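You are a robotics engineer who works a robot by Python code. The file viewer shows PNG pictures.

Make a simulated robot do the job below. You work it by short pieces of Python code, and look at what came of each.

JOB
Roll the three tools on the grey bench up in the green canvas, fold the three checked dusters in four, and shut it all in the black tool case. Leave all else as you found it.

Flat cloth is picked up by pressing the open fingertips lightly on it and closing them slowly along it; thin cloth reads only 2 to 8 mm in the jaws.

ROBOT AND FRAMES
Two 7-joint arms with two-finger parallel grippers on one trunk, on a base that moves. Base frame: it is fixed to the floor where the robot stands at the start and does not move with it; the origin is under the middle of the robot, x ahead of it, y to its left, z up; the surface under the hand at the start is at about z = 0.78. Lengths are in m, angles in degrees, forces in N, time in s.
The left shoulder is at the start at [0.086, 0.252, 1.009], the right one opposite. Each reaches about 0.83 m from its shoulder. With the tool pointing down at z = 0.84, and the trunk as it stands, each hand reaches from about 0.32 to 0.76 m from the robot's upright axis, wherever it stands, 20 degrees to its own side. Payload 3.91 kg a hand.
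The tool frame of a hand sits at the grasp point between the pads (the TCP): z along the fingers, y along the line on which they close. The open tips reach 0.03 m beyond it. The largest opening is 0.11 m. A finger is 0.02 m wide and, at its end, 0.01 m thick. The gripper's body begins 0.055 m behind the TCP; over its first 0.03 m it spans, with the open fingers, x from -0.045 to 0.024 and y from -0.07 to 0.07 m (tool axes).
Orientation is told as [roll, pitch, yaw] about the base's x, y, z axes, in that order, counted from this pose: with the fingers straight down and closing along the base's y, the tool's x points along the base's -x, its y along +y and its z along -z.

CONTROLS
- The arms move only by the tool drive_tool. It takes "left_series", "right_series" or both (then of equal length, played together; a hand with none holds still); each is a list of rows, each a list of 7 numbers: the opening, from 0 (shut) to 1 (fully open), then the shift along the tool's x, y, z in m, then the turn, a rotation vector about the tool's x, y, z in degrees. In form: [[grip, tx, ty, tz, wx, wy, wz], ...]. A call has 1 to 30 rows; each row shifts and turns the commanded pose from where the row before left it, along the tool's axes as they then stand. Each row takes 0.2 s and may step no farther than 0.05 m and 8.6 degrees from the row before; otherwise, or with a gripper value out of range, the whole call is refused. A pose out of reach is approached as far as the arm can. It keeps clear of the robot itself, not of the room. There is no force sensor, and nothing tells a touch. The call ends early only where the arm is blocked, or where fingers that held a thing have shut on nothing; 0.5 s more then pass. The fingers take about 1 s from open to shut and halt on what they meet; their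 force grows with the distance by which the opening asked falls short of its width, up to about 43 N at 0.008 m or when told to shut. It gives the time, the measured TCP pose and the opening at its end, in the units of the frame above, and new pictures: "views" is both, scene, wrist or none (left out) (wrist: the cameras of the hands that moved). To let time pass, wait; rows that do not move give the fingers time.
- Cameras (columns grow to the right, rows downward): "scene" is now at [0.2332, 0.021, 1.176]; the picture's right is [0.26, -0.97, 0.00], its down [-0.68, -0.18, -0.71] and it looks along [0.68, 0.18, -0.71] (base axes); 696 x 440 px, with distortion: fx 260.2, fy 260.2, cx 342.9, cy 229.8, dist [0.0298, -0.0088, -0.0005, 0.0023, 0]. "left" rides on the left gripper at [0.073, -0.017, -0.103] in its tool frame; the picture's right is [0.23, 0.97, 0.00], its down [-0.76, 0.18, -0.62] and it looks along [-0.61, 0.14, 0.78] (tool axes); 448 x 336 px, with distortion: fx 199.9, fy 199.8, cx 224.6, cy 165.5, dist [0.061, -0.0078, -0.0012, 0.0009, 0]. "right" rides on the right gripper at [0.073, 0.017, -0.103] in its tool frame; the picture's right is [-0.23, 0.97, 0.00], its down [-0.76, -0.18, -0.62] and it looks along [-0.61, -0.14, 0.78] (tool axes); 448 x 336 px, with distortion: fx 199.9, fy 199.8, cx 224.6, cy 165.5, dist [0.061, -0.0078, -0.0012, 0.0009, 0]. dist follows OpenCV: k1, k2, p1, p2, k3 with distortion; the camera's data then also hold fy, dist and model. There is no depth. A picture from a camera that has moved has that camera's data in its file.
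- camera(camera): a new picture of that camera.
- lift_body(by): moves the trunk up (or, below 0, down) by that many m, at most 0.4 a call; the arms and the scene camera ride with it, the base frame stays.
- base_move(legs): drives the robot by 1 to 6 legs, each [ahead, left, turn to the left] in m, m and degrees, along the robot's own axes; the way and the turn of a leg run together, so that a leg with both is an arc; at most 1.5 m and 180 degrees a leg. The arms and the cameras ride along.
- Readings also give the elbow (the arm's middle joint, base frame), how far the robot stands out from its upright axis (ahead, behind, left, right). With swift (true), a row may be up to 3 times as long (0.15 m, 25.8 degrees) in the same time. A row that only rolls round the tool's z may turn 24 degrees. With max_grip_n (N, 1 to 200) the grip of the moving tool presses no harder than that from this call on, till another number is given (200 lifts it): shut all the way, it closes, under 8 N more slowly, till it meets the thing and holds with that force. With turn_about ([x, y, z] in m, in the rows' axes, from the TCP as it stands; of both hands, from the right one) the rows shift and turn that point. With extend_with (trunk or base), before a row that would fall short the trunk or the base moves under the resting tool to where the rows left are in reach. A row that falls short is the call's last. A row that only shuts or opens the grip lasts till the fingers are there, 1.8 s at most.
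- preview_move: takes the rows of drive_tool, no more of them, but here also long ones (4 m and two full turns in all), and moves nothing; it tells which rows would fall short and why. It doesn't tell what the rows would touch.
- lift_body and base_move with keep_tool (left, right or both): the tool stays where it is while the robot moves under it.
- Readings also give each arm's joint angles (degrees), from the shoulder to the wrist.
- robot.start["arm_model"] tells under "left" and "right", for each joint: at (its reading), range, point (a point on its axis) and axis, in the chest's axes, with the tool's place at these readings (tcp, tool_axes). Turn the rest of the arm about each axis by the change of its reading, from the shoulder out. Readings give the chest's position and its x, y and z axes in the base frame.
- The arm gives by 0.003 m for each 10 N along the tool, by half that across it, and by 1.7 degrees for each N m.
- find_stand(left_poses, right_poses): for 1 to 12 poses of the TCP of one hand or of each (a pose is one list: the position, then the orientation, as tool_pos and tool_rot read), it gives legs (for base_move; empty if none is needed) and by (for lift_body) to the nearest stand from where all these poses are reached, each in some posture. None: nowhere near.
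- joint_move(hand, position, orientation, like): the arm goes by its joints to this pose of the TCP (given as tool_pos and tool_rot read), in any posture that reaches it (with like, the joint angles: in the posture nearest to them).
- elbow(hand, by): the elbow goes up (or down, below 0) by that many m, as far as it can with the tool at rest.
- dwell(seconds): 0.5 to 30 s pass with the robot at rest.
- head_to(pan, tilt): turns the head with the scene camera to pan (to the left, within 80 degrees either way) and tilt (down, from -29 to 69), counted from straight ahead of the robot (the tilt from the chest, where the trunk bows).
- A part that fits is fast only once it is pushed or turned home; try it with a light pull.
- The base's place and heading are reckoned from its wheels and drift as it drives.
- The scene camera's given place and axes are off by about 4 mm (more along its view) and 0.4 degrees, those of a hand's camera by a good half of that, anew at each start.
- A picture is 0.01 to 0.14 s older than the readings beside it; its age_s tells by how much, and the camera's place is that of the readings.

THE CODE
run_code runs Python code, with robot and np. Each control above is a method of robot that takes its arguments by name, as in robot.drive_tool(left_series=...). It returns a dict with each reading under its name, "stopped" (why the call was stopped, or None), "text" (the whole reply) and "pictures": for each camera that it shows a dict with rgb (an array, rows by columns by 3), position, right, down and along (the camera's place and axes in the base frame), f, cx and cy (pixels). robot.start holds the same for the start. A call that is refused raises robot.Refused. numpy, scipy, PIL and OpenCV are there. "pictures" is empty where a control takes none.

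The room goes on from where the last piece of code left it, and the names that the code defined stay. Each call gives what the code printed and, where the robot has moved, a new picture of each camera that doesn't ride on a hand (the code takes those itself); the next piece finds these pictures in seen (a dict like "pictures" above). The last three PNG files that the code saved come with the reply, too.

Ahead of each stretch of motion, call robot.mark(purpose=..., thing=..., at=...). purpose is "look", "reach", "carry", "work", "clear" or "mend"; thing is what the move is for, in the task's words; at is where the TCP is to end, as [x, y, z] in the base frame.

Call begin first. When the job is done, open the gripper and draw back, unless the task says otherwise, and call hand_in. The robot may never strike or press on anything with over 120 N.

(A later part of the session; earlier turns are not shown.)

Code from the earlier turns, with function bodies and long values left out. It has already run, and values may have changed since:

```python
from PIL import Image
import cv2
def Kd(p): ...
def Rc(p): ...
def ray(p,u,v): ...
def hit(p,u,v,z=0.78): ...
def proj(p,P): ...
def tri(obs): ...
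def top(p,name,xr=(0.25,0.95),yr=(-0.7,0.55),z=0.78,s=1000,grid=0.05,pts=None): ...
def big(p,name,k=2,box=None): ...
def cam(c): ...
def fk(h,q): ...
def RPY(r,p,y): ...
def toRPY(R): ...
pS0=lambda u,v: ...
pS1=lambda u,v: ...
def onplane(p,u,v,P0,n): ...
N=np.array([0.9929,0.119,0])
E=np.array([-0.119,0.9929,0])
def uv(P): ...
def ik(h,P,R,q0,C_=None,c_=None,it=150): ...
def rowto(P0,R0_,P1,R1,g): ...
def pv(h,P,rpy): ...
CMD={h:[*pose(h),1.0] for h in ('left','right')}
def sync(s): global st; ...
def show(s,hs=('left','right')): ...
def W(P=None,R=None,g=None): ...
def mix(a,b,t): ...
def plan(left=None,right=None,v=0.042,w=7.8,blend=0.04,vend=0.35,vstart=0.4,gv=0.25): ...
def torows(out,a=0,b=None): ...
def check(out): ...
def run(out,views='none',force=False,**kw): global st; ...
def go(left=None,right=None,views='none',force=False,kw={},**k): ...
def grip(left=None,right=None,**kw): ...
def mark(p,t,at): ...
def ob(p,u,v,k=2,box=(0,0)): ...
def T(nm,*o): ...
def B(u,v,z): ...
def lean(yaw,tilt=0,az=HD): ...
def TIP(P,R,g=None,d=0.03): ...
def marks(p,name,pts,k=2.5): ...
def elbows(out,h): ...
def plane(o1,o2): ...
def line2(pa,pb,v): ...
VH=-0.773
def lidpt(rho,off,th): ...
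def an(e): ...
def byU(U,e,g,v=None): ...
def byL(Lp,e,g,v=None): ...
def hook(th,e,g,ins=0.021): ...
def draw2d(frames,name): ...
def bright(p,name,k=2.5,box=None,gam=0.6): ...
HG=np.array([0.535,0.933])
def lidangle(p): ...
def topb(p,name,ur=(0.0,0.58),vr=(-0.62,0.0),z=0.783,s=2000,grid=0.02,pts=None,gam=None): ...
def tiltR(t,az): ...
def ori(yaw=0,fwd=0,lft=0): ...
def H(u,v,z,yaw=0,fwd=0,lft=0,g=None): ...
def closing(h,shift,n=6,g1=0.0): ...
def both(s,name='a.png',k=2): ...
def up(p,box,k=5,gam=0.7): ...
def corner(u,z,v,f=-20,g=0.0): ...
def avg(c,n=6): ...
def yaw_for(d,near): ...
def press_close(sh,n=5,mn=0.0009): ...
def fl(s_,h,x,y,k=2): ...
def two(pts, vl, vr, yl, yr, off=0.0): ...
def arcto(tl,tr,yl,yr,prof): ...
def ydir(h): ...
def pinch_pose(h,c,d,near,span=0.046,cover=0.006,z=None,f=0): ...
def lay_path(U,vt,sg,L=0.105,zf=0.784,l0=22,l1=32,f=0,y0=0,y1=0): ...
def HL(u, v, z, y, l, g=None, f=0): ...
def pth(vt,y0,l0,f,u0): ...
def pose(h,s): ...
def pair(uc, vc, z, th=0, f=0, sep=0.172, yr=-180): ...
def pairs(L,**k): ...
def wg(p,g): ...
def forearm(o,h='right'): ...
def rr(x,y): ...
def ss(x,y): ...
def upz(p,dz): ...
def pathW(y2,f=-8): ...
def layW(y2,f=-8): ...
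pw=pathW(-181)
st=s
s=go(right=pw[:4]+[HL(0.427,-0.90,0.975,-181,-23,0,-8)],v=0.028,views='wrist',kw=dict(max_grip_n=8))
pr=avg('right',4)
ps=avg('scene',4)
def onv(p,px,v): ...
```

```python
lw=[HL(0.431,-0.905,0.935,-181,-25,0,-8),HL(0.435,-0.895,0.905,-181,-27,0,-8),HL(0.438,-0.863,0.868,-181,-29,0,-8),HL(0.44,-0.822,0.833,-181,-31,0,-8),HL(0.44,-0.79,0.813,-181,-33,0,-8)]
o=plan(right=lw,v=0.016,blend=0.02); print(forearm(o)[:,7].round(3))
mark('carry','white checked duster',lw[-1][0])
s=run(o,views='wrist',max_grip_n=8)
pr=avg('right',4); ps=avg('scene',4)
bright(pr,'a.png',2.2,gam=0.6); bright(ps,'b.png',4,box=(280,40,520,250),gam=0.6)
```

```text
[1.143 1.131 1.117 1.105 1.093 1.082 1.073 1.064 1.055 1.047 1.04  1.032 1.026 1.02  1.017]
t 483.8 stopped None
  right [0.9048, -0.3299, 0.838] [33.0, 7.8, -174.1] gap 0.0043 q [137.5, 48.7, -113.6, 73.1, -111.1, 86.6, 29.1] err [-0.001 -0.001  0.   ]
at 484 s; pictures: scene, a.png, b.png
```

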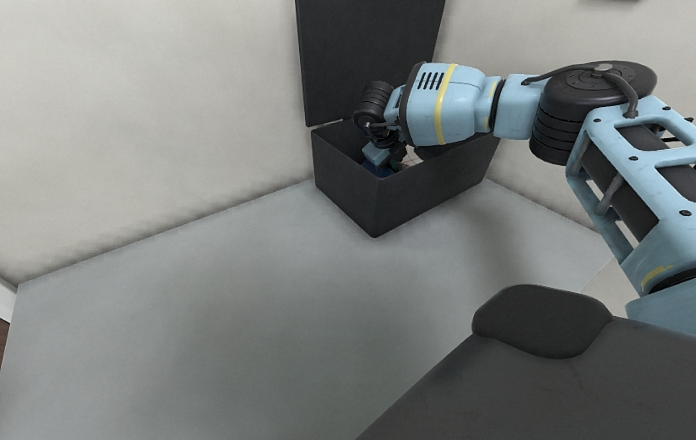

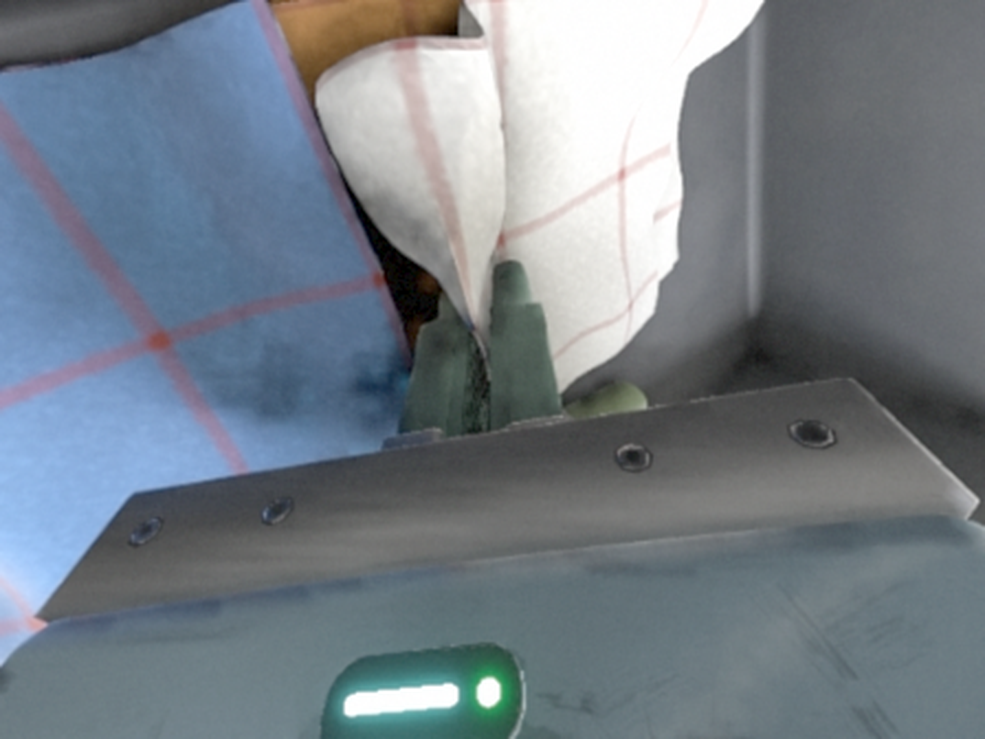

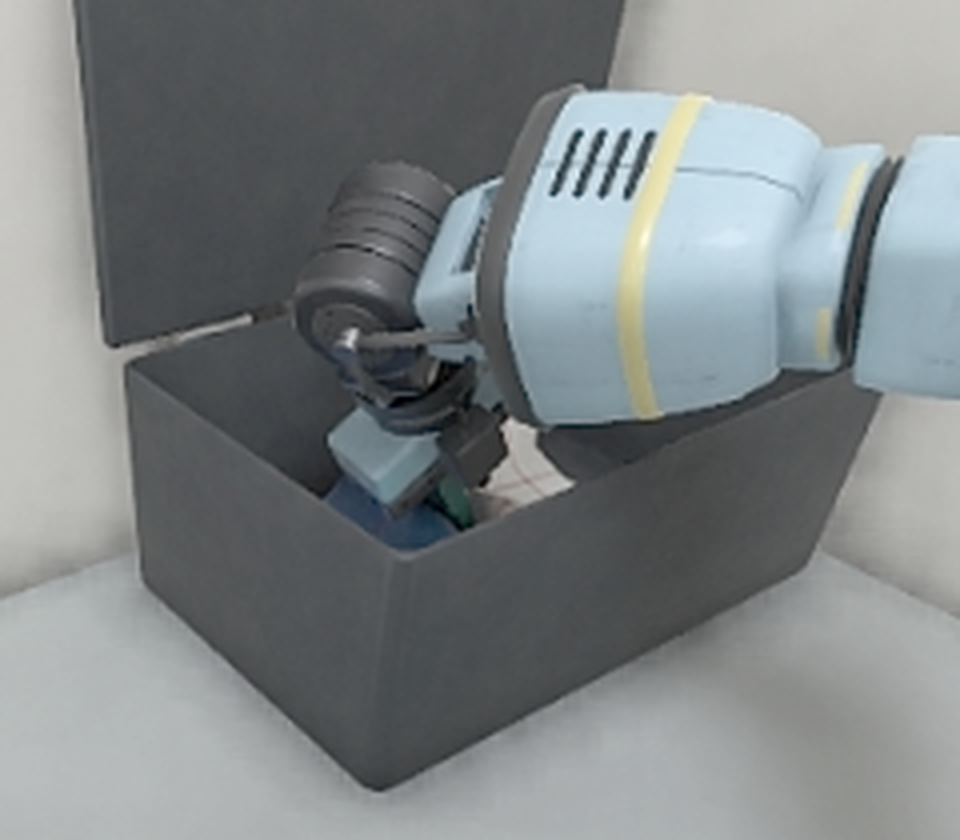

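```python
P,R,g=CMD['right']; g1=0.025/0.11
out_=[HL(0.44,-0.76,0.836,-181,-33,g1,-8),HL(0.437,-0.738,0.87,-181,-30,g1,-8),HL(0.41,-0.755,0.975,-181,-12,g1,-8)]
mark('clear','white checked duster',out_[-1][0])
o=plan(right=[(P,R,g1)]+out_,v=0.02,blend=0.015,gv=0.08); print(forearm(o)[:,7].round(3))
s=run(o,views='wrist',max_grip_n=200)
pr=avg('right',4); ps=avg('scene',4)
bright(pr,'a.png',2.2,gam=0.7); bright(ps,'b.png',4,box=(280,40,520,250),gam=0.6)
topb(pr,'c.png',ur=(0.28,0.56),vr=(-0.97,-0.57),z=0.803,s=2500,gam=0.7)
```

```text
[1.017 1.017 1.018 1.026 1.036 1.049 1.063 1.079 1.095 1.111 1.128 1.144 1.157 1.165]
t 487.4 stopped None
  right [0.8716, -0.308, 1.0041] [12.0, 7.9, -174.4] gap 0.0248 q [152.3, 52.7, -102.1, 70.3, -92.0, 100.6, 16.5] err [-0.001  0.     0.   ]
at 487 s; pictures: scene, a.png, b.png, c.png
```

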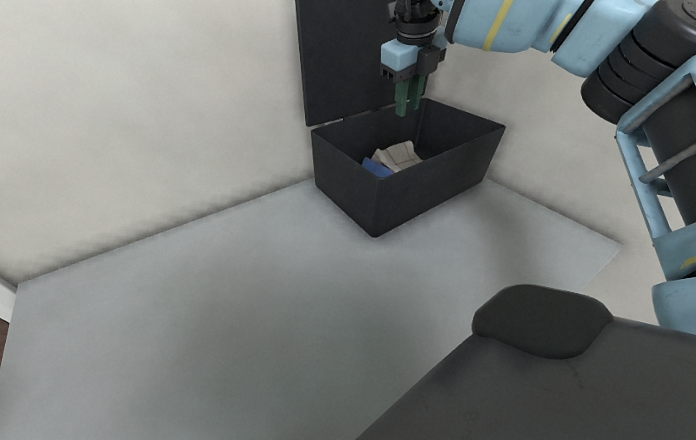

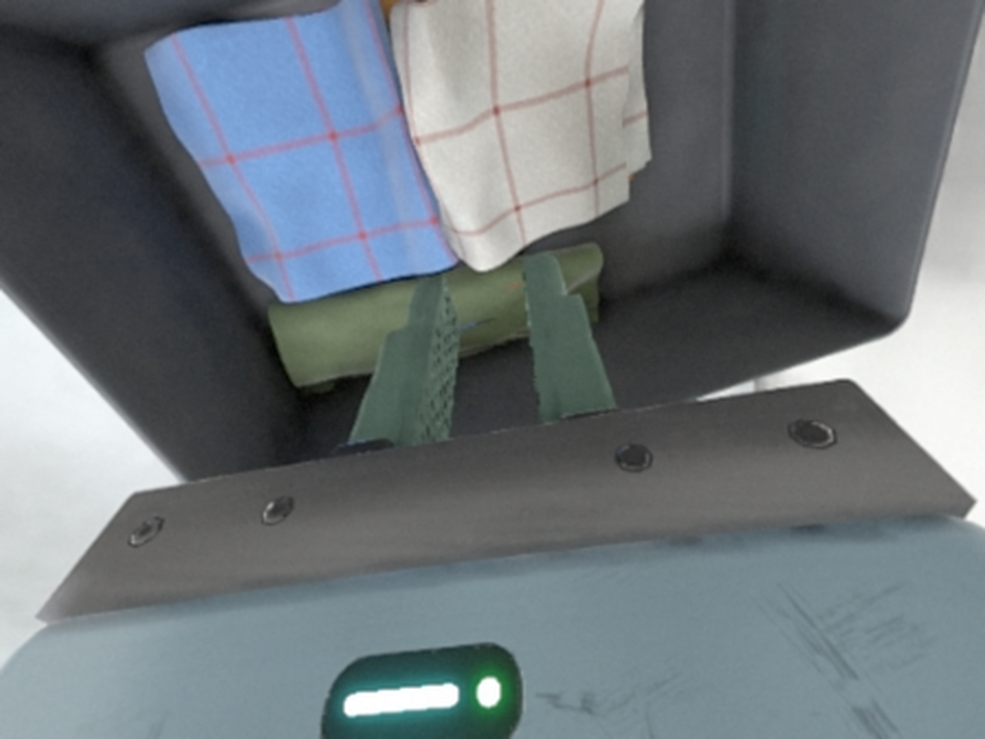

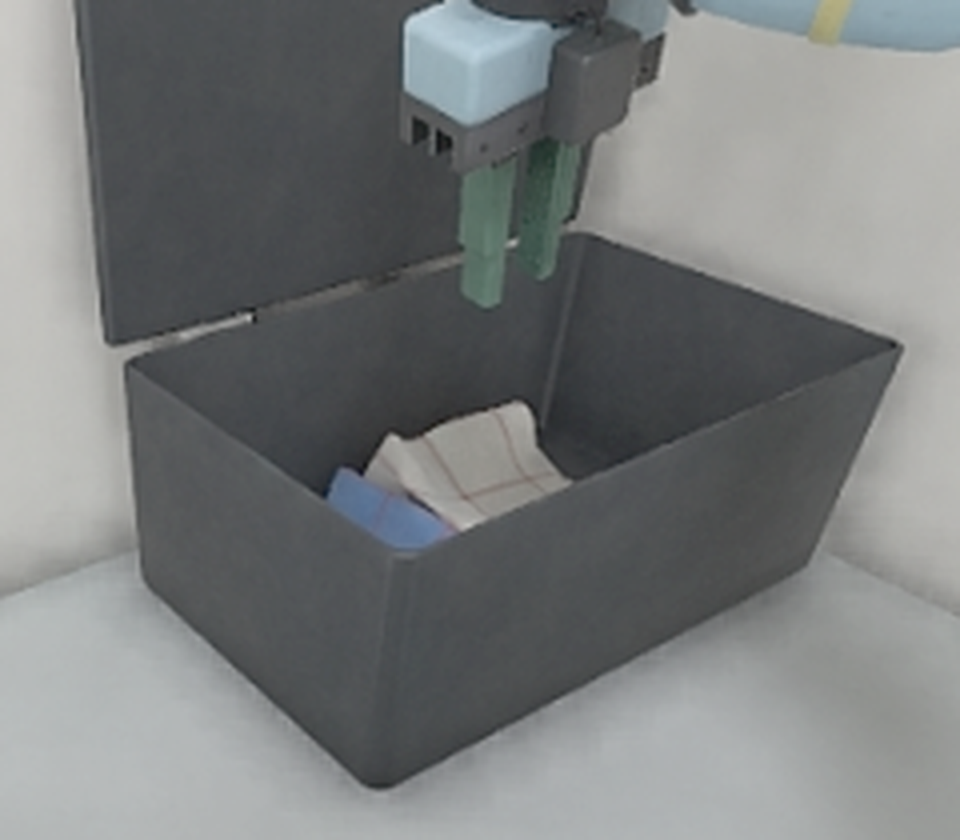

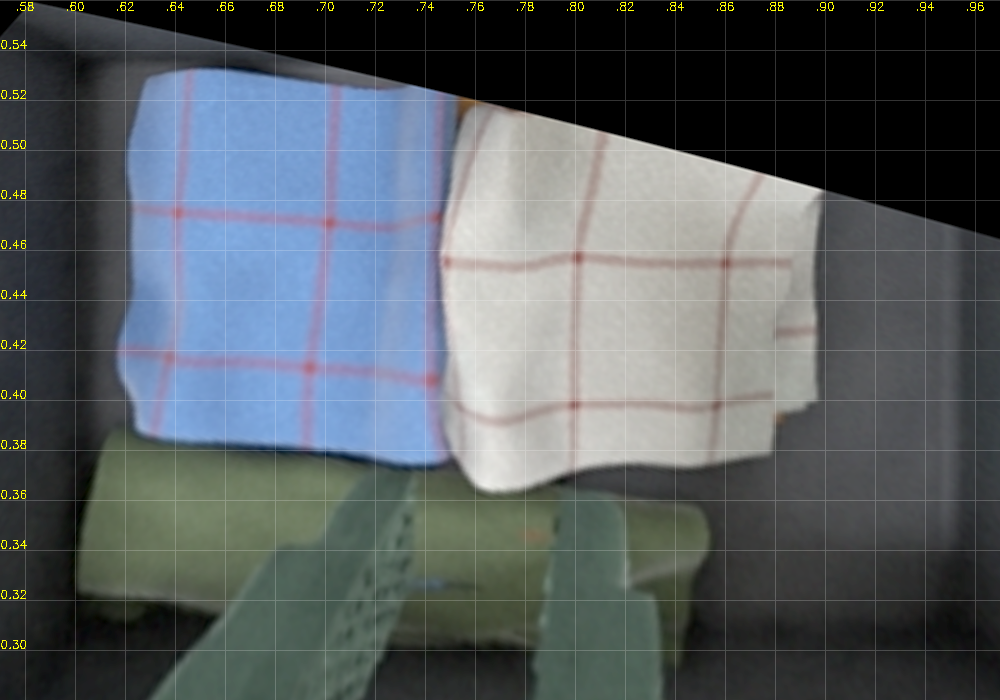

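```python
pr=avg('right',10)
bright(pr,'a.png',6,box=(105,95,295,195),gam=0.55)
ps=avg('scene',10); bright(ps,'b.png',12,box=(350,125,440,190),gam=0.6)
```

```text
at 487 s; pictures: a.png, b.png
```

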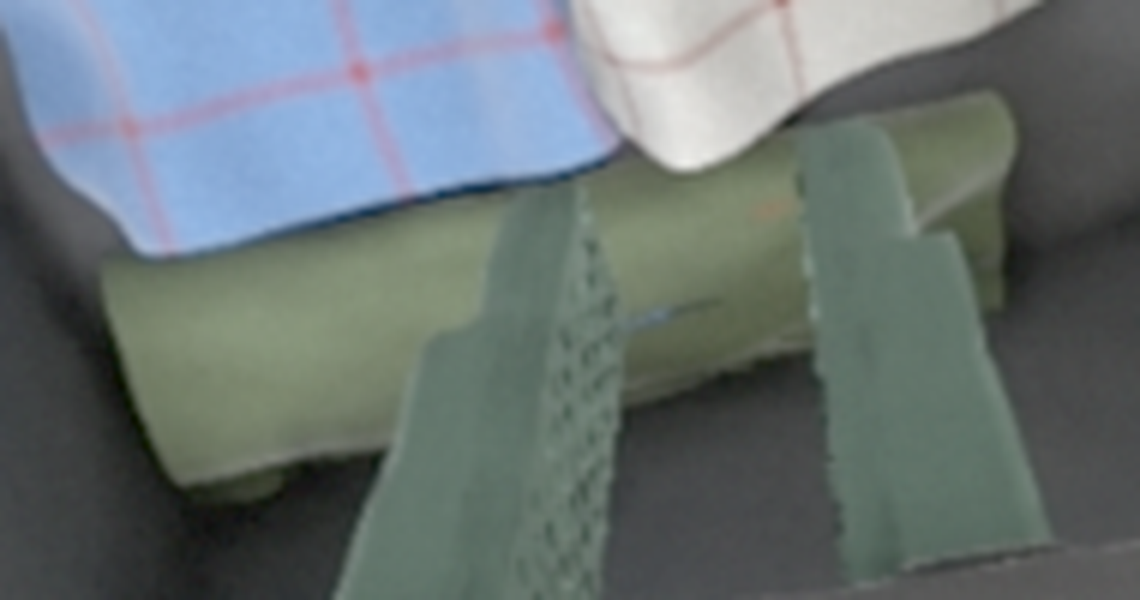

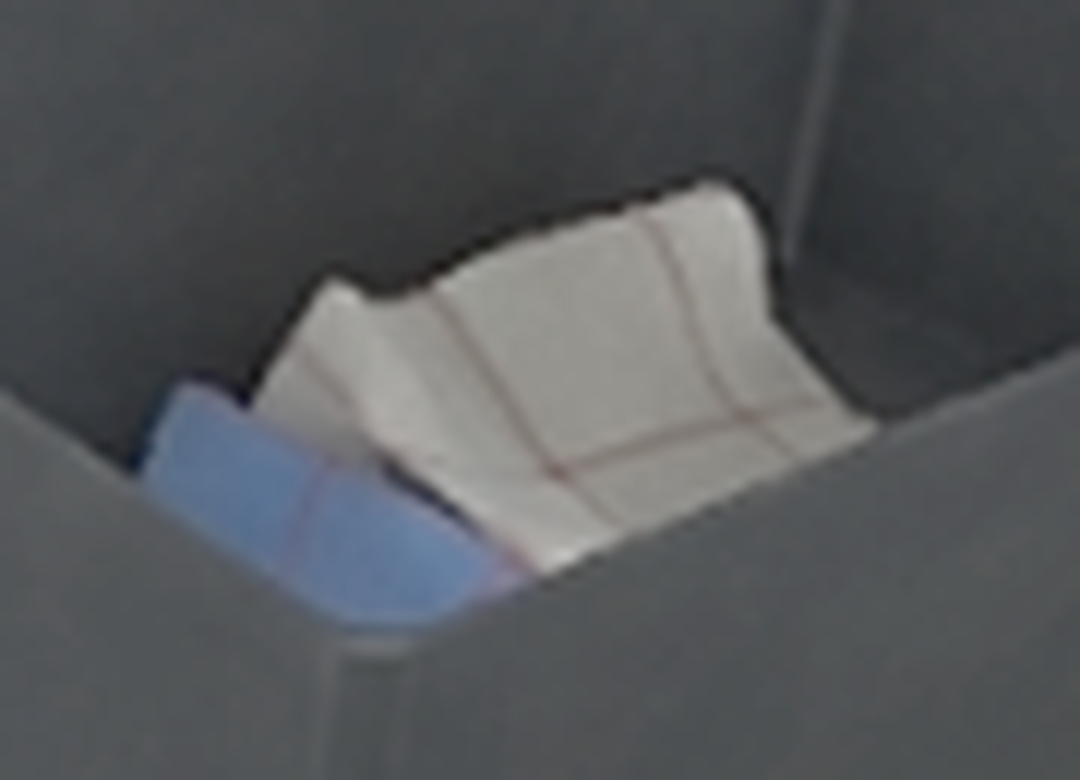

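```python
bright(pr,'a.png',8,box=(165,0,305,130),gam=0.9)
```

```text
at 487 s; pictures: a.png
```

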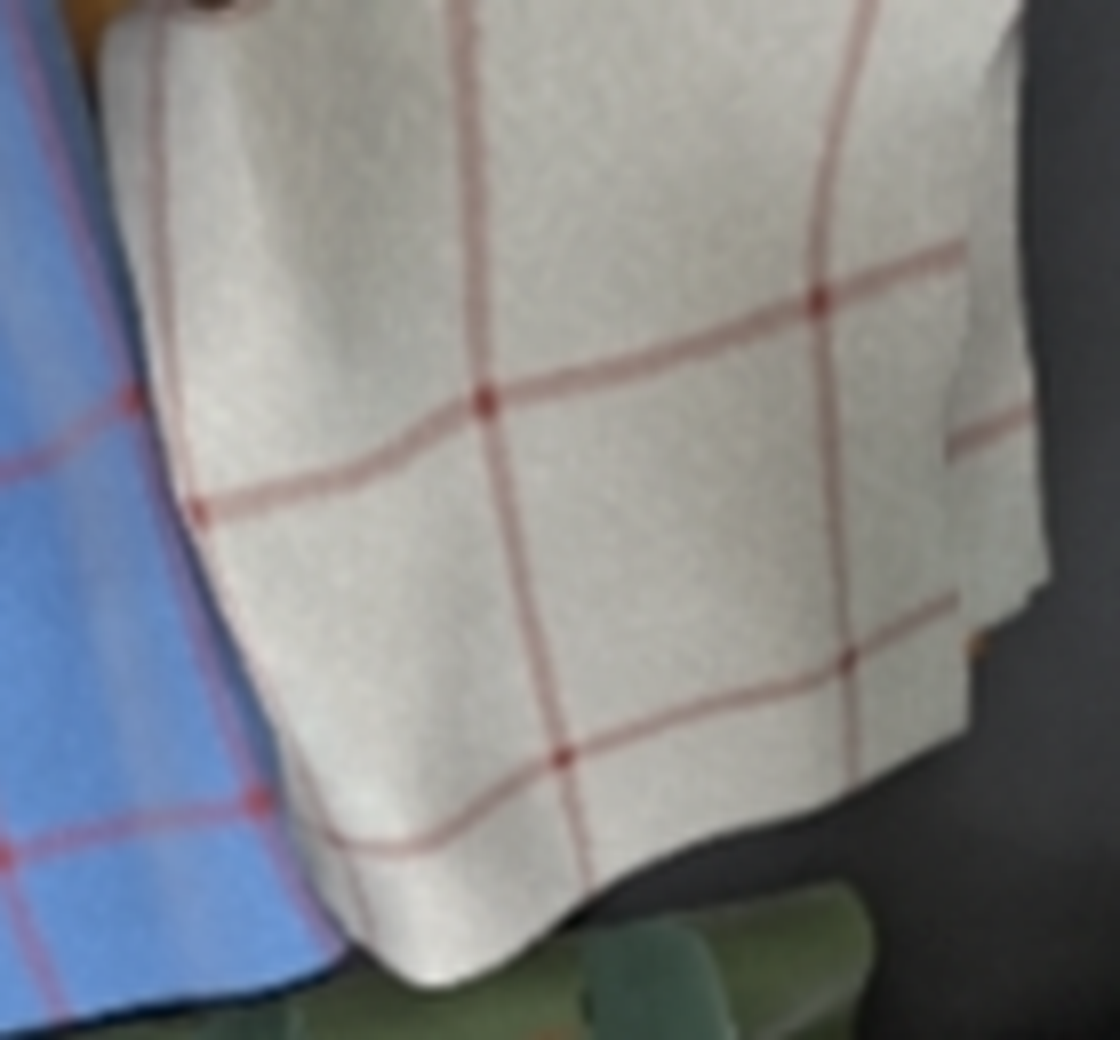

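```python
W=lambda x,y: ob(pr,x,y,8,(165,0)); S_=lambda x,y: ob(ps,x,y,12,(350,125))
T('cross1',W(485,402),S_(557,473)); T('cross2',W(818,300),S_(742,415)); T('crease far top',W(215,15),S_(335,283)); T('blue cross',W(135,398),S_(335,465))
for px in [(710,185),(640,210),(435,292)]:
    for u_ in (0.51,0.525): print(px,uv(onplane(*S_(*px),B(u_,0,0),N)).round(3))
```

```text
cross1 [ 0.93  -0.351  0.813] uv [ 0.458 -0.798  0.813] [0.001 0.001]
cross2 [ 0.935 -0.409  0.81 ] uv [ 0.456 -0.856  0.81 ] [0.002 0.002]
crease far top [ 0.976 -0.317  0.847] uv [ 0.508 -0.77   0.847] [0. 0.]
blue cross [ 0.938 -0.296  0.826] uv [ 0.473 -0.744  0.826] [0.001 0.001]
(710, 185) [ 0.51  -0.891  0.836]
(710, 185) [ 0.525 -0.908  0.825]
(640, 210) [ 0.51  -0.868  0.836]
(640, 210) [ 0.525 -0.884  0.826]
(435, 292) [ 0.51  -0.803  0.834]
(435, 292) [ 0.525 -0.818  0.824]
at 487 s; pictures: none, as the robot has not moved
```

```python
print(HG,VH, st['trunk travel left (down, up)'])
mark('look','black tool case lid',CMD['right'][0])
s=robot.head_to(pan=-35,tilt=28); st=s
ps=avg('scene',6)
im=np.ascontiguousarray(up(ps,(260,40,560,340),3.4,0.6))
def dr(im,p,Q,box,k,col=(255,0,0)):
    q=proj(p,np.array(Q))
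    for a in q: cv2.circle(im,(int((a[0]-box[0]+0.5)*k),int((a[1]-box[1]+0.5)*k)),3,col,1)
Q=[B(*(lambda x:(x[0],v_,x[1]))(lidpt(r_,0,91))) for r_ in (0.0,0.12,0.243) for v_ in (-0.585,-0.773,-0.957)]+[B(u_,v_,0.933) for u_ in (0.295,0.535) for v_ in (-0.585,-0.957)]
dr(im,ps,Q,(260,40),3.4); Image.fromarray(im).save('a.png')
```

```text
[0.535 0.933] -0.773 [-0.269, 0.245]
at 489 s; pictures: scene, a.png
```

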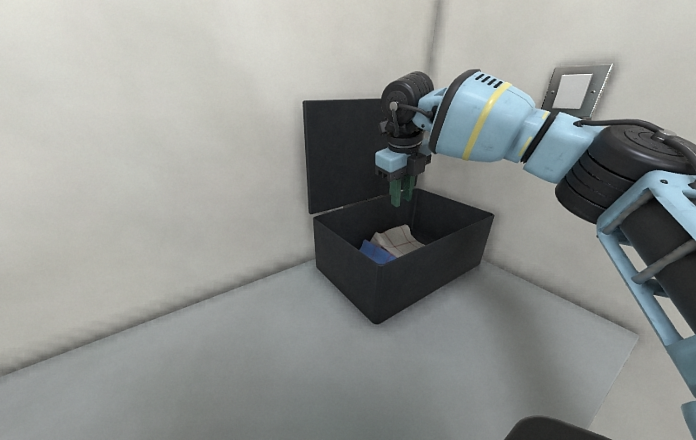

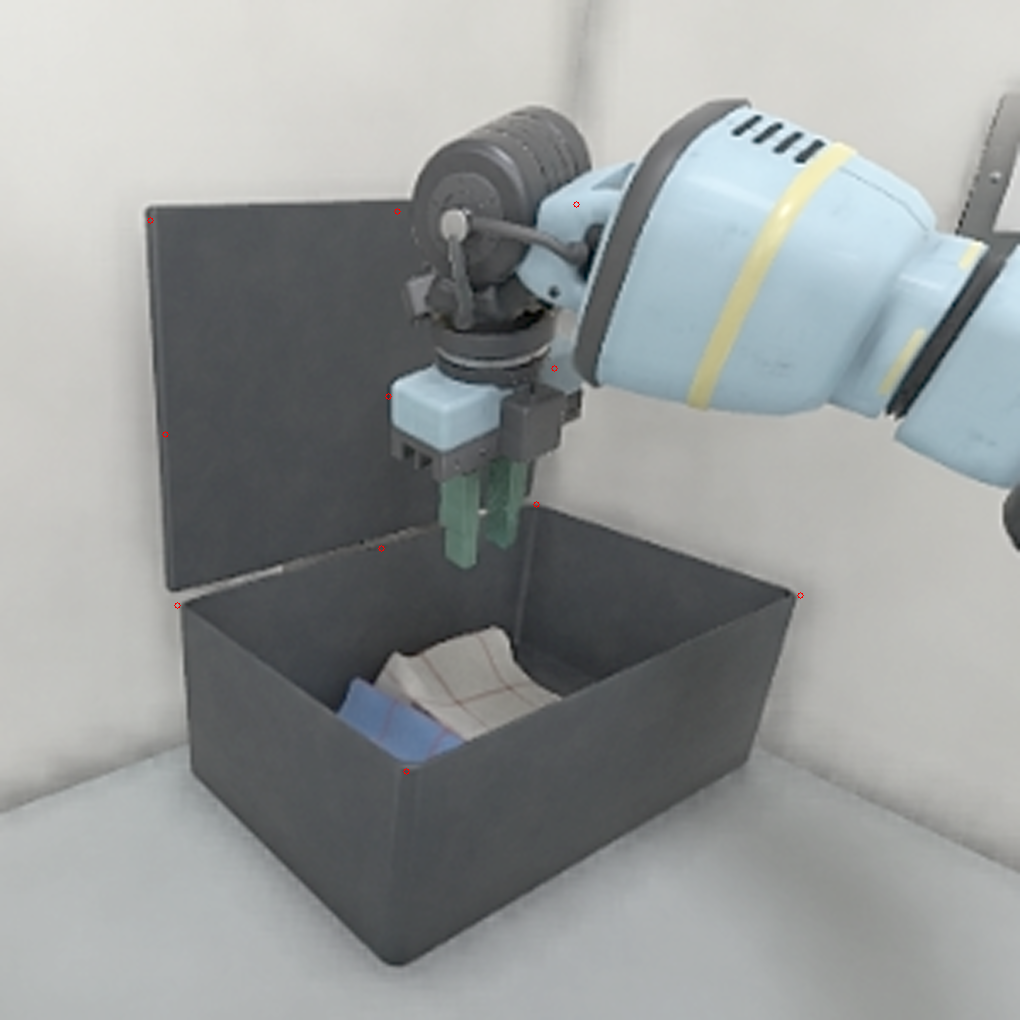

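```python
S_=lambda x,y: ob(ps,x,y,3.4,(260,40))
for nm,px in [('TL outer',(145,208)),('TL inner',(155,208)),('BL outer',(167,588)),('BL inner',(176,590)),('rim BL',(182,605)),('rim FL',(407,768))]:
    print(nm,uv(onplane(*S_(*px),B(0,-0.587,0),E)).round(3))
for px in [(160,206),(280,203),(410,199)]: print(uv(onplane(*S_(*px),B(0.541,0,0),N)).round(3))
bright(ps,'b.png',14,box=(295,90,345,125),gam=0.6); bright(ps,'c.png',14,box=(298,195,358,230),gam=0.6)
```

```text
TL outer [ 0.548 -0.587  1.182]
TL inner [ 0.536 -0.587  1.182]
BL outer [ 0.553 -0.587  0.938]
BL inner [ 0.54  -0.587  0.942]
rim BL [ 0.532 -0.587  0.933]
rim FL [ 0.297 -0.587  0.933]
[ 0.541 -0.593  1.183]
[ 0.541 -0.677  1.183]
[ 0.541 -0.786  1.183]
at 489 s; pictures: b.png, c.png
```

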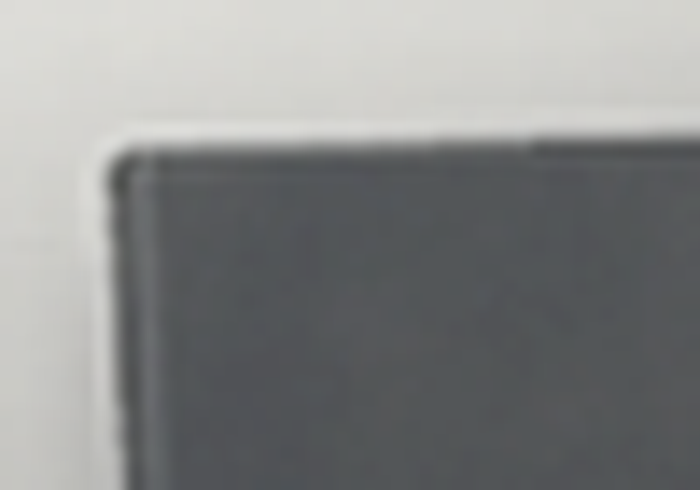

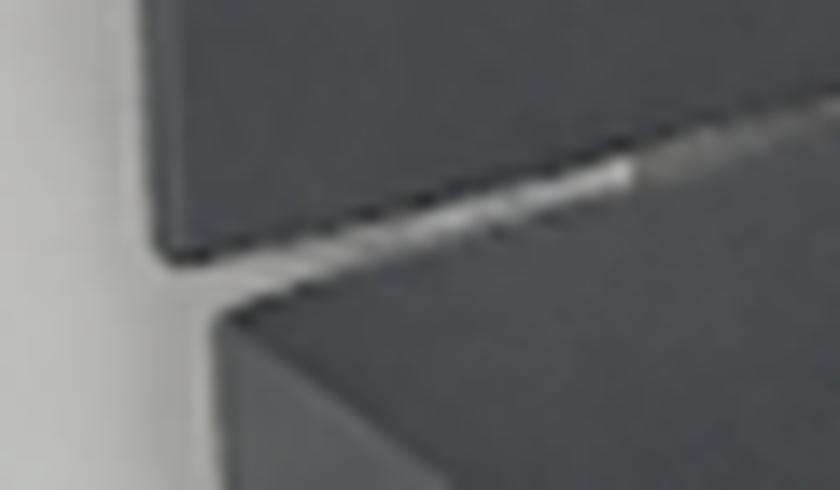

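```python
HG2=np.array([0.5415,0.9345]); VL=-0.758
def lid2(rho,off,th):
    t=np.radians(th); return HG2+rho*np.array([-np.cos(t),np.sin(t)])+off*np.array([np.sin(t),np.cos(t)])
def strad(th,e,d,pu=0.002,pl=0.004,g=None):
    a,n=an(e); U=lid2(0.2475,0.0085,th)+pu*n+d*a; t=np.radians(th); m=np.array([np.sin(t),np.cos(t)])
    if g is None: g=((U-HG2)@m+0.0015+pl)/(n@m)
    return byU(U,e,g,VL)
def hook2(th,e,g,ins=0.021):
    a,n=an(e); return byU(lid2(0.216,0.0405,th)+ins*a-0.016*n,e,g,VL)
pre=strad(90,36,-0.03,0.012,g=0.07)
Rm=mix(CMD['right'],list(pre),0.5)[1]
midp=TIP(B(0.425,-0.758,1.085),Rm,0.45)
arc=[strad(90,36,0.022,0.006,0.008),strad(86,37,0.024,0.0,0.006),strad(78,38,0.025,0.001),strad(70,39,0.025),strad(61,41,0.025),strad(53,44,0.025,0.003)]
arc2=[strad(48,45,0.035,0.005,0.002),strad(43,45,0.052,0.006,0.002),hook2(35,45,.06),hook2(25,45,.095),hook2(14,45,.1),hook2(6,39,.1),hook2(0,34,.1)]
for p in [pre]+arc+arc2: print(uv(p[0]+0.03*p[1][:,2]).round(3),round(p[2]*0.11,3))
o=plan(right=[midp,pre]+arc+arc2,v=0.03,blend=0.02); print(check(o))
np.set_printoptions(linewidth=200,suppress=True)
print(np.c_[forearm(o)[:,:6],elbows(o,'right')[:,3:]].round(2)[::2])
for P,R,g in o['right'][:16]:
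    print(max(uv(P+R@np.array(x))[0] for x in ([0.093,0.04,-0.103],[0.093,-0.01,-0.13],[-0.06,0,-0.06],[0.024,0.07,-0.06],[0.024,-0.07,-0.06],[0,0.04,0.03],[0,-0.04,0.03])).round(3),end=' ')
```

```text
[ 0.512 -0.758  1.181] 0.07
[ 0.552 -0.758  1.147] 0.067
[ 0.536 -0.758  1.147] 0.052
[ 0.506 -0.758  1.148] 0.04
[ 0.475 -0.758  1.143] 0.033
[ 0.441 -0.758  1.13 ] 0.026
[ 0.412 -0.758  1.114] 0.021
[ 0.404 -0.758  1.096] 0.019
[ 0.402 -0.758  1.071] 0.016
[ 0.37  -0.758  1.044] 0.06
[ 0.333 -0.758  1.003] 0.095
[ 0.31  -0.758  0.965] 0.1
[ 0.306 -0.758  0.933] 0.1
[ 0.306 -0.758  0.909] 0.1
every row is in reach
[[   0.09   -0.77    1.11    0.37   -0.7     1.2     0.    153.48   53.17 -102.03   71.9   -93.43   99.87   13.09]
 [   0.07   -0.78    1.12    0.35   -0.7     1.22    0.    157.     54.97 -101.49   76.58  -97.46   97.45    1.94]
 [   0.06   -0.79    1.12    0.33   -0.69    1.24    0.    160.15   57.01 -100.46   80.32 -100.47   94.02  -10.55]
 [   0.05   -0.79    1.12    0.31   -0.7     1.26    0.    162.29   58.37  -99.     81.37 -101.99   89.14  -24.64]
 [   0.05   -0.79    1.13    0.31   -0.71    1.28    0.    162.35   57.32  -97.31   76.78 -101.48   81.84  -41.41]
 [   0.06   -0.78    1.13    0.32   -0.73    1.29    0.    161.53   55.2   -94.93   69.28  -98.07   74.68  -60.59]
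 [   0.08   -0.76    1.14    0.34   -0.76    1.3     0.    158.79   50.65  -91.72   56.95  -91.68   68.31  -82.79]
 [   0.08   -0.77    1.13    0.35   -0.76    1.28    0.    156.92   51.91  -92.32   59.04  -91.65   67.23  -82.19]
 [   0.04   -0.8     1.11    0.3    -0.76    1.28    0.    160.65   61.43  -92.91   75.02  -92.99   72.59  -75.69]
 [   0.     -0.82    1.1     0.25   -0.76    1.26    0.    162.67   69.22  -93.39   87.08  -92.57   78.51  -71.71]
 [  -0.03   -0.84    1.07    0.23   -0.76    1.21    0.    160.32   76.8   -95.     97.86  -94.44   75.81  -68.2 ]
 [  -0.07   -0.85    1.04    0.19   -0.76    1.17    0.    159.42   85.95  -95.94  109.45  -96.54   74.52  -65.48]
 [  -0.11   -0.86    1.01    0.16   -0.76    1.12    0.    157.16   94.74  -98.17  119.02  -99.94   70.7   -64.02]
 [  -0.15   -0.85    0.98    0.13   -0.76    1.05    0.    153.03  103.57 -104.41  126.77 -111.09   55.67  -60.92]]
0.481 0.478 0.472 0.465 0.456 0.446 0.452 0.466 0.482 0.496 0.511 0.524 0.545 0.567 0.549 0.52
at 489 s; pictures: scene
```

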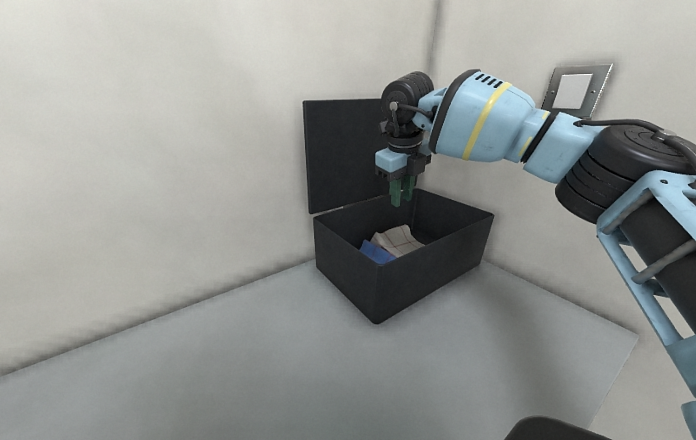

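```python
mark('reach','black tool case lid',pre[0])
s=go(right=[midp,pre],v=0.036,blend=0.05,views='wrist')
print(uv(np.array(s['right_elbow'])))
pr=avg('right',4); ps=avg('scene',4)
im=np.ascontiguousarray(up(pr,(0,0,448,336),2.2,0.7))
Q=[B(*(lambda x:(x[0],v_,x[1]))(lid2(0.2475,o_,90))) for o_ in (-0.0015,0.0085) for v_ in (-0.70,-0.758,-0.82,-0.88,-0.955)]
dr(im,pr,Q,(0,0),2.2)
dr(im,pr,[B(*(lambda x:(x[0],v_,x[1]))(lid2(0.216,0.0405,90))) for v_ in (-0.713,-0.758,-0.832)],(0,0),2.2,(0,255,0))
Image.fromarray(im).save('a.png'); bright(ps,'b.png',5,box=(280,40,480,220),gam=0.6)
```

```text
t 491.8 stopped None
  right [0.9539, -0.3066, 1.1989] [54.0, -0.3, -83.1] gap 0.0688 q [151.6, 51.0, -75.3, 58.6, -101.2, 75.1, -83.3] err [-0.001  0.001  0.   ]
[ 0.091 -0.763  1.12 ]
at 492 s; pictures: scene, a.png, b.png
```

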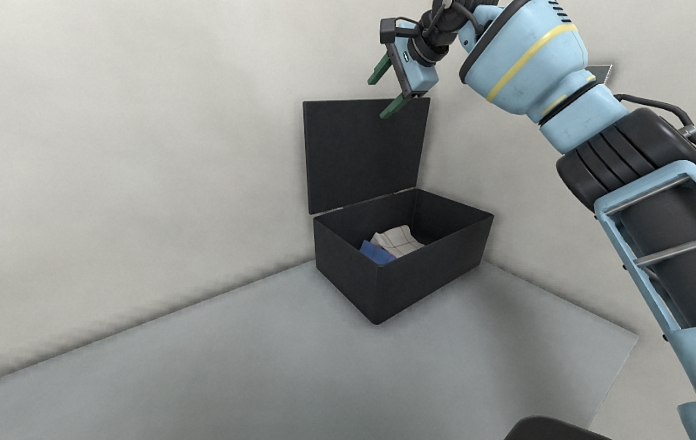

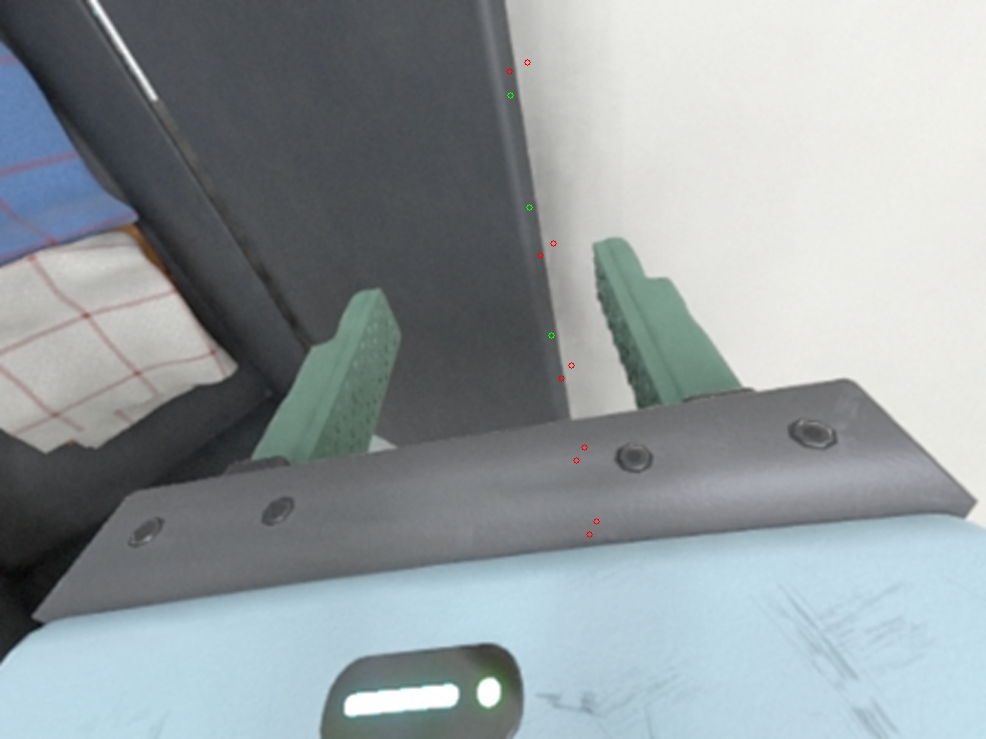

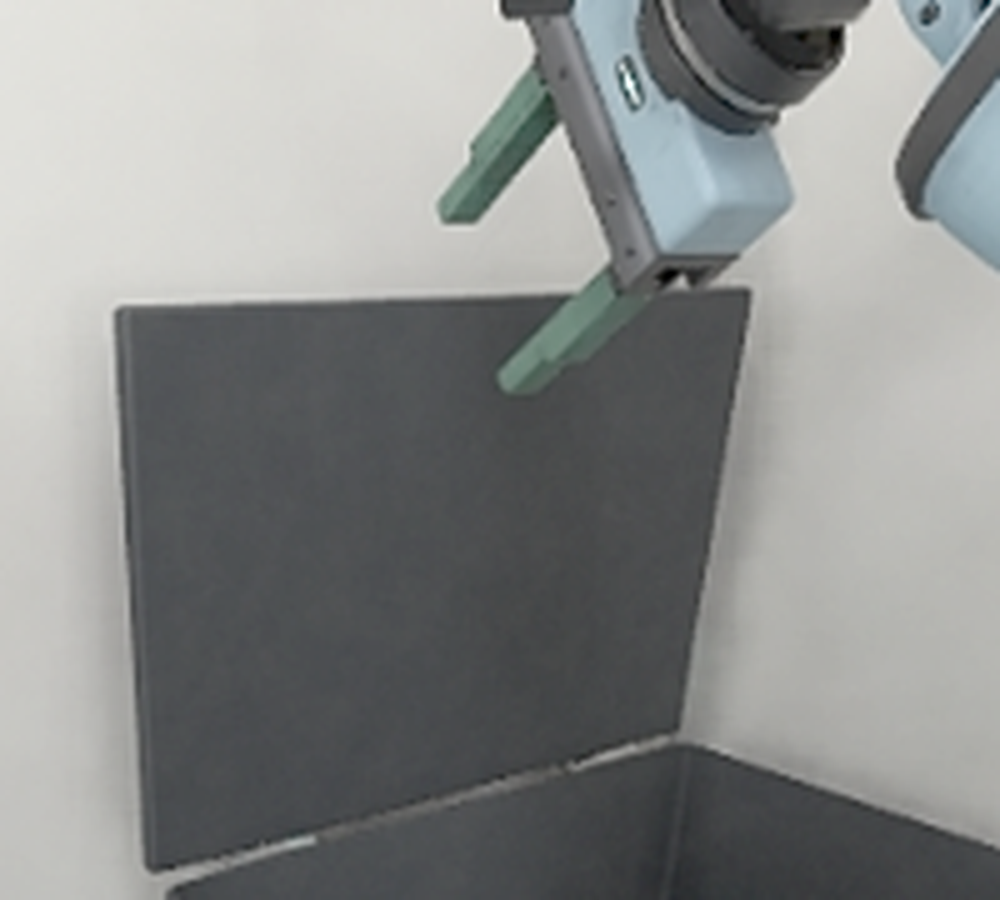

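```python
arc=[strad(90,36,0.021,0.003,0.010),strad(85,37,0.024,-0.002,0.008),strad(78,38,0.025,0.0,0.005),strad(70,39,0.025),strad(61,41,0.025),strad(53,44,0.025,0.004)]
mark('work','black tool case lid',arc[-1][0])
s=go(right=arc,v=0.016,blend=0.008,gv=0.09,views='wrist',kw=dict(max_grip_n=10))
print(uv(np.array(s['right_elbow'])))
def lidview(th):
    global pr,ps
    pr=avg('right',4); ps=avg('scene',4)
    im=np.ascontiguousarray(up(pr,(0,0,448,336),2.2,0.7))
    Q=[B(*(lambda x:(x[0],v_,x[1]))(lid2(0.2475,o_,th))) for o_ in (-0.0015,0.0085) for v_ in (-0.70,-0.73,-0.758,-0.82)]
    dr(im,pr,Q,(0,0),2.2)
    dr(im,pr,[B(*(lambda x:(x[0],v_,x[1]))(lid2(0.216,0.0405,th))) for v_ in (-0.713,-0.758,-0.832)],(0,0),2.2,(0,255,0))
    Image.fromarray(im).save('a.png')
    im=np.ascontiguousarray(up(ps,(280,40,540,340),3.4,0.6))
    dr(im,ps,[B(*(lambda x:(x[0],v_,x[1]))(lid2(0.2475,o_,th))) for o_ in (-0.0015,0.0085) for v_ in (-0.587,-0.955)],(280,40),3.4)
    Image.fromarray(im).save('b.png')
lidview(53)
```

```text
t 495.0 stopped None
  right [0.8573, -0.3194, 1.1349] [45.8, -0.1, -83.2] gap 0.031 q [150.5, 68.6, -76.6, 86.7, -97.2, 83.8, -72.3] err [-0.001 -0.    -0.001]
[ 0.018 -0.822  1.078]
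at 495 s; pictures: scene, a.png, b.png
```

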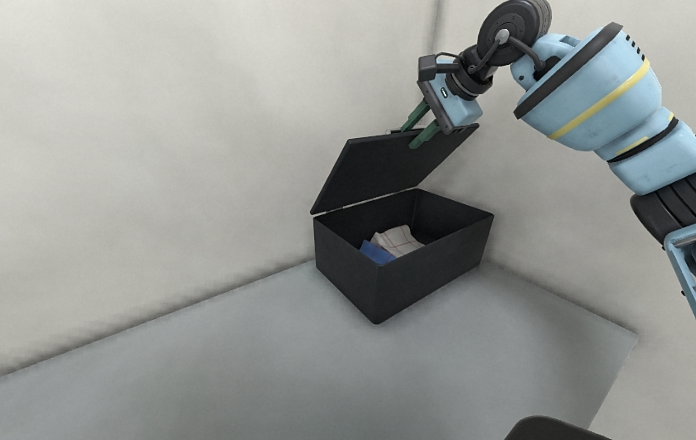

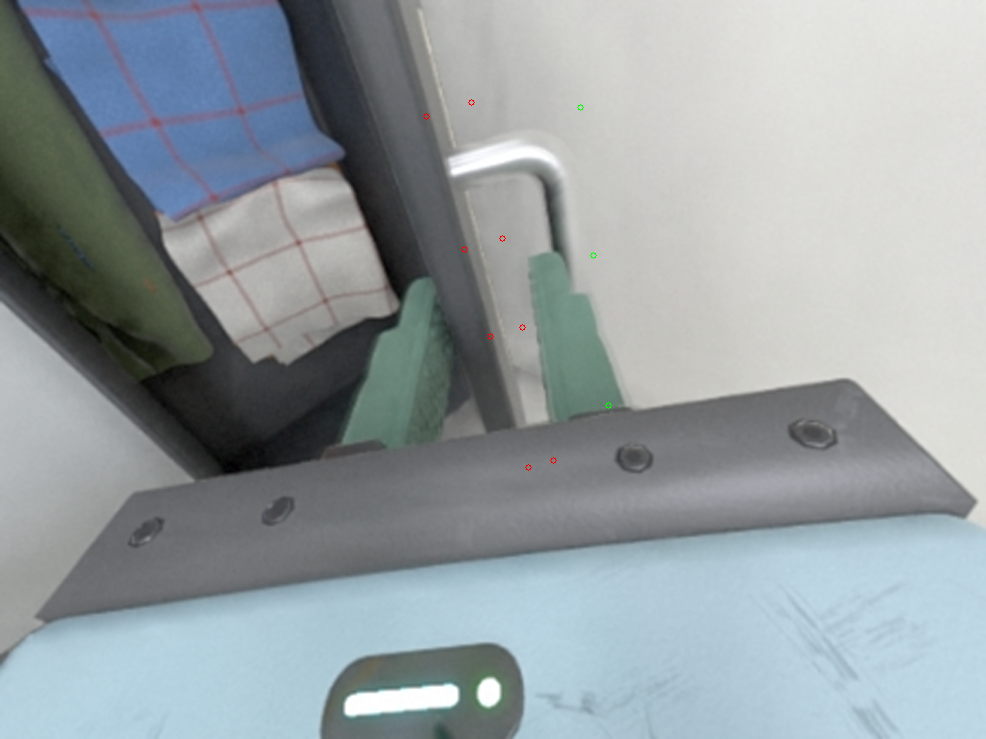

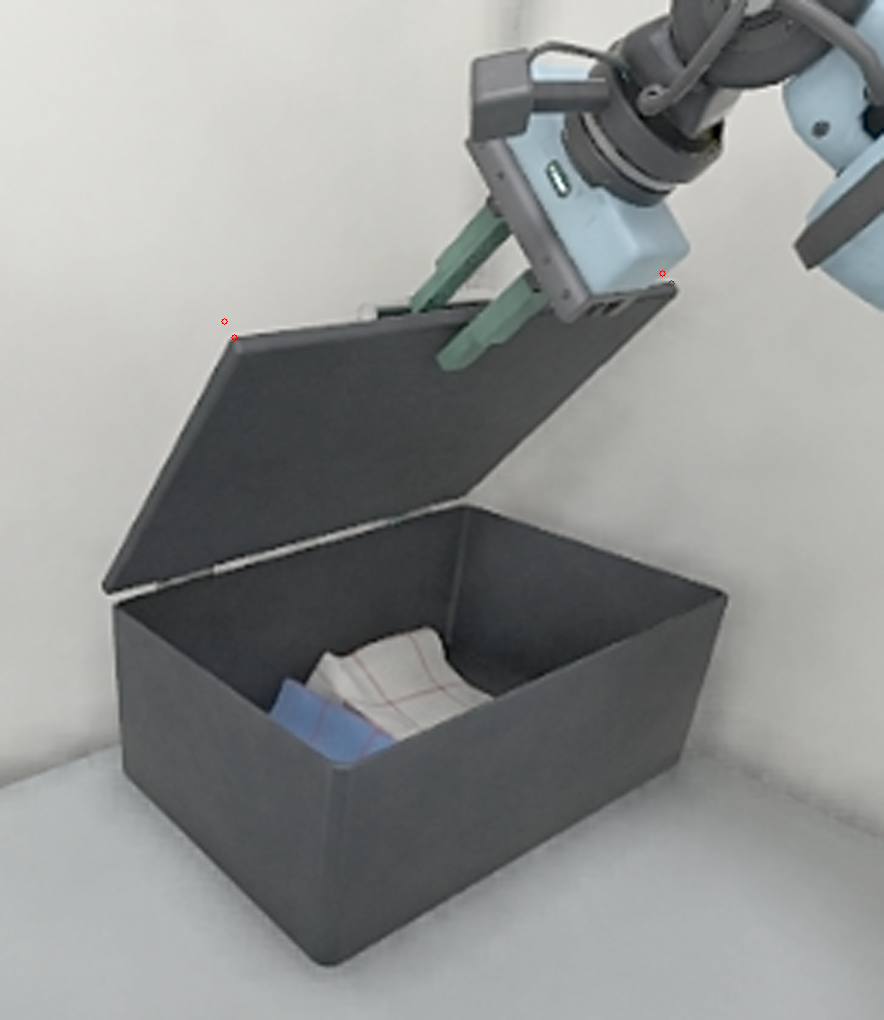

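```python
r_=robot.camera(camera='right'); print(r_.get('right_finger_gap'), CMD['right'][2]*0.11, st['right_finger_gap'])
pr=avg('right',10)
bright(pr,'a.png',5.5,box=(0,0,200,190),gam=0.7)
bright(pr,'b.png',7,box=(160,50,300,200),gam=0.8)
P,R,g=CMD['right']
im=np.ascontiguousarray(up(pr,(160,50,300,200),7,0.8))
for gg,col in ((0.023,(255,0,0)),(0.031,(0,0,255))):
    dr(im,pr,[P+R@np.array([x,y*gg/2,0.03]) for x in (-0.01,0.01) for y in (-1,1)],(160,50),7,col)
for th in (50,):
    dr(im,pr,[B(*(lambda x:(x[0],v_,x[1]))(lid2(0.216,0.0405,th))) for v_ in (-0.72,-0.74,-0.758)],(160,50),7,(0,255,0))
    dr(im,pr,[B(*(lambda x:(x[0],v_,x[1]))(lid2(0.2475,o_,th))) for o_ in (-0.0015,0.0085) for v_ in (-0.70,-0.73,-0.758)],(160,50),7,(255,255,0))
Image.fromarray(im).save('b.png')
```

```text
None 0.022134122769145503 0.031
at 495 s; pictures: a.png, b.png
```

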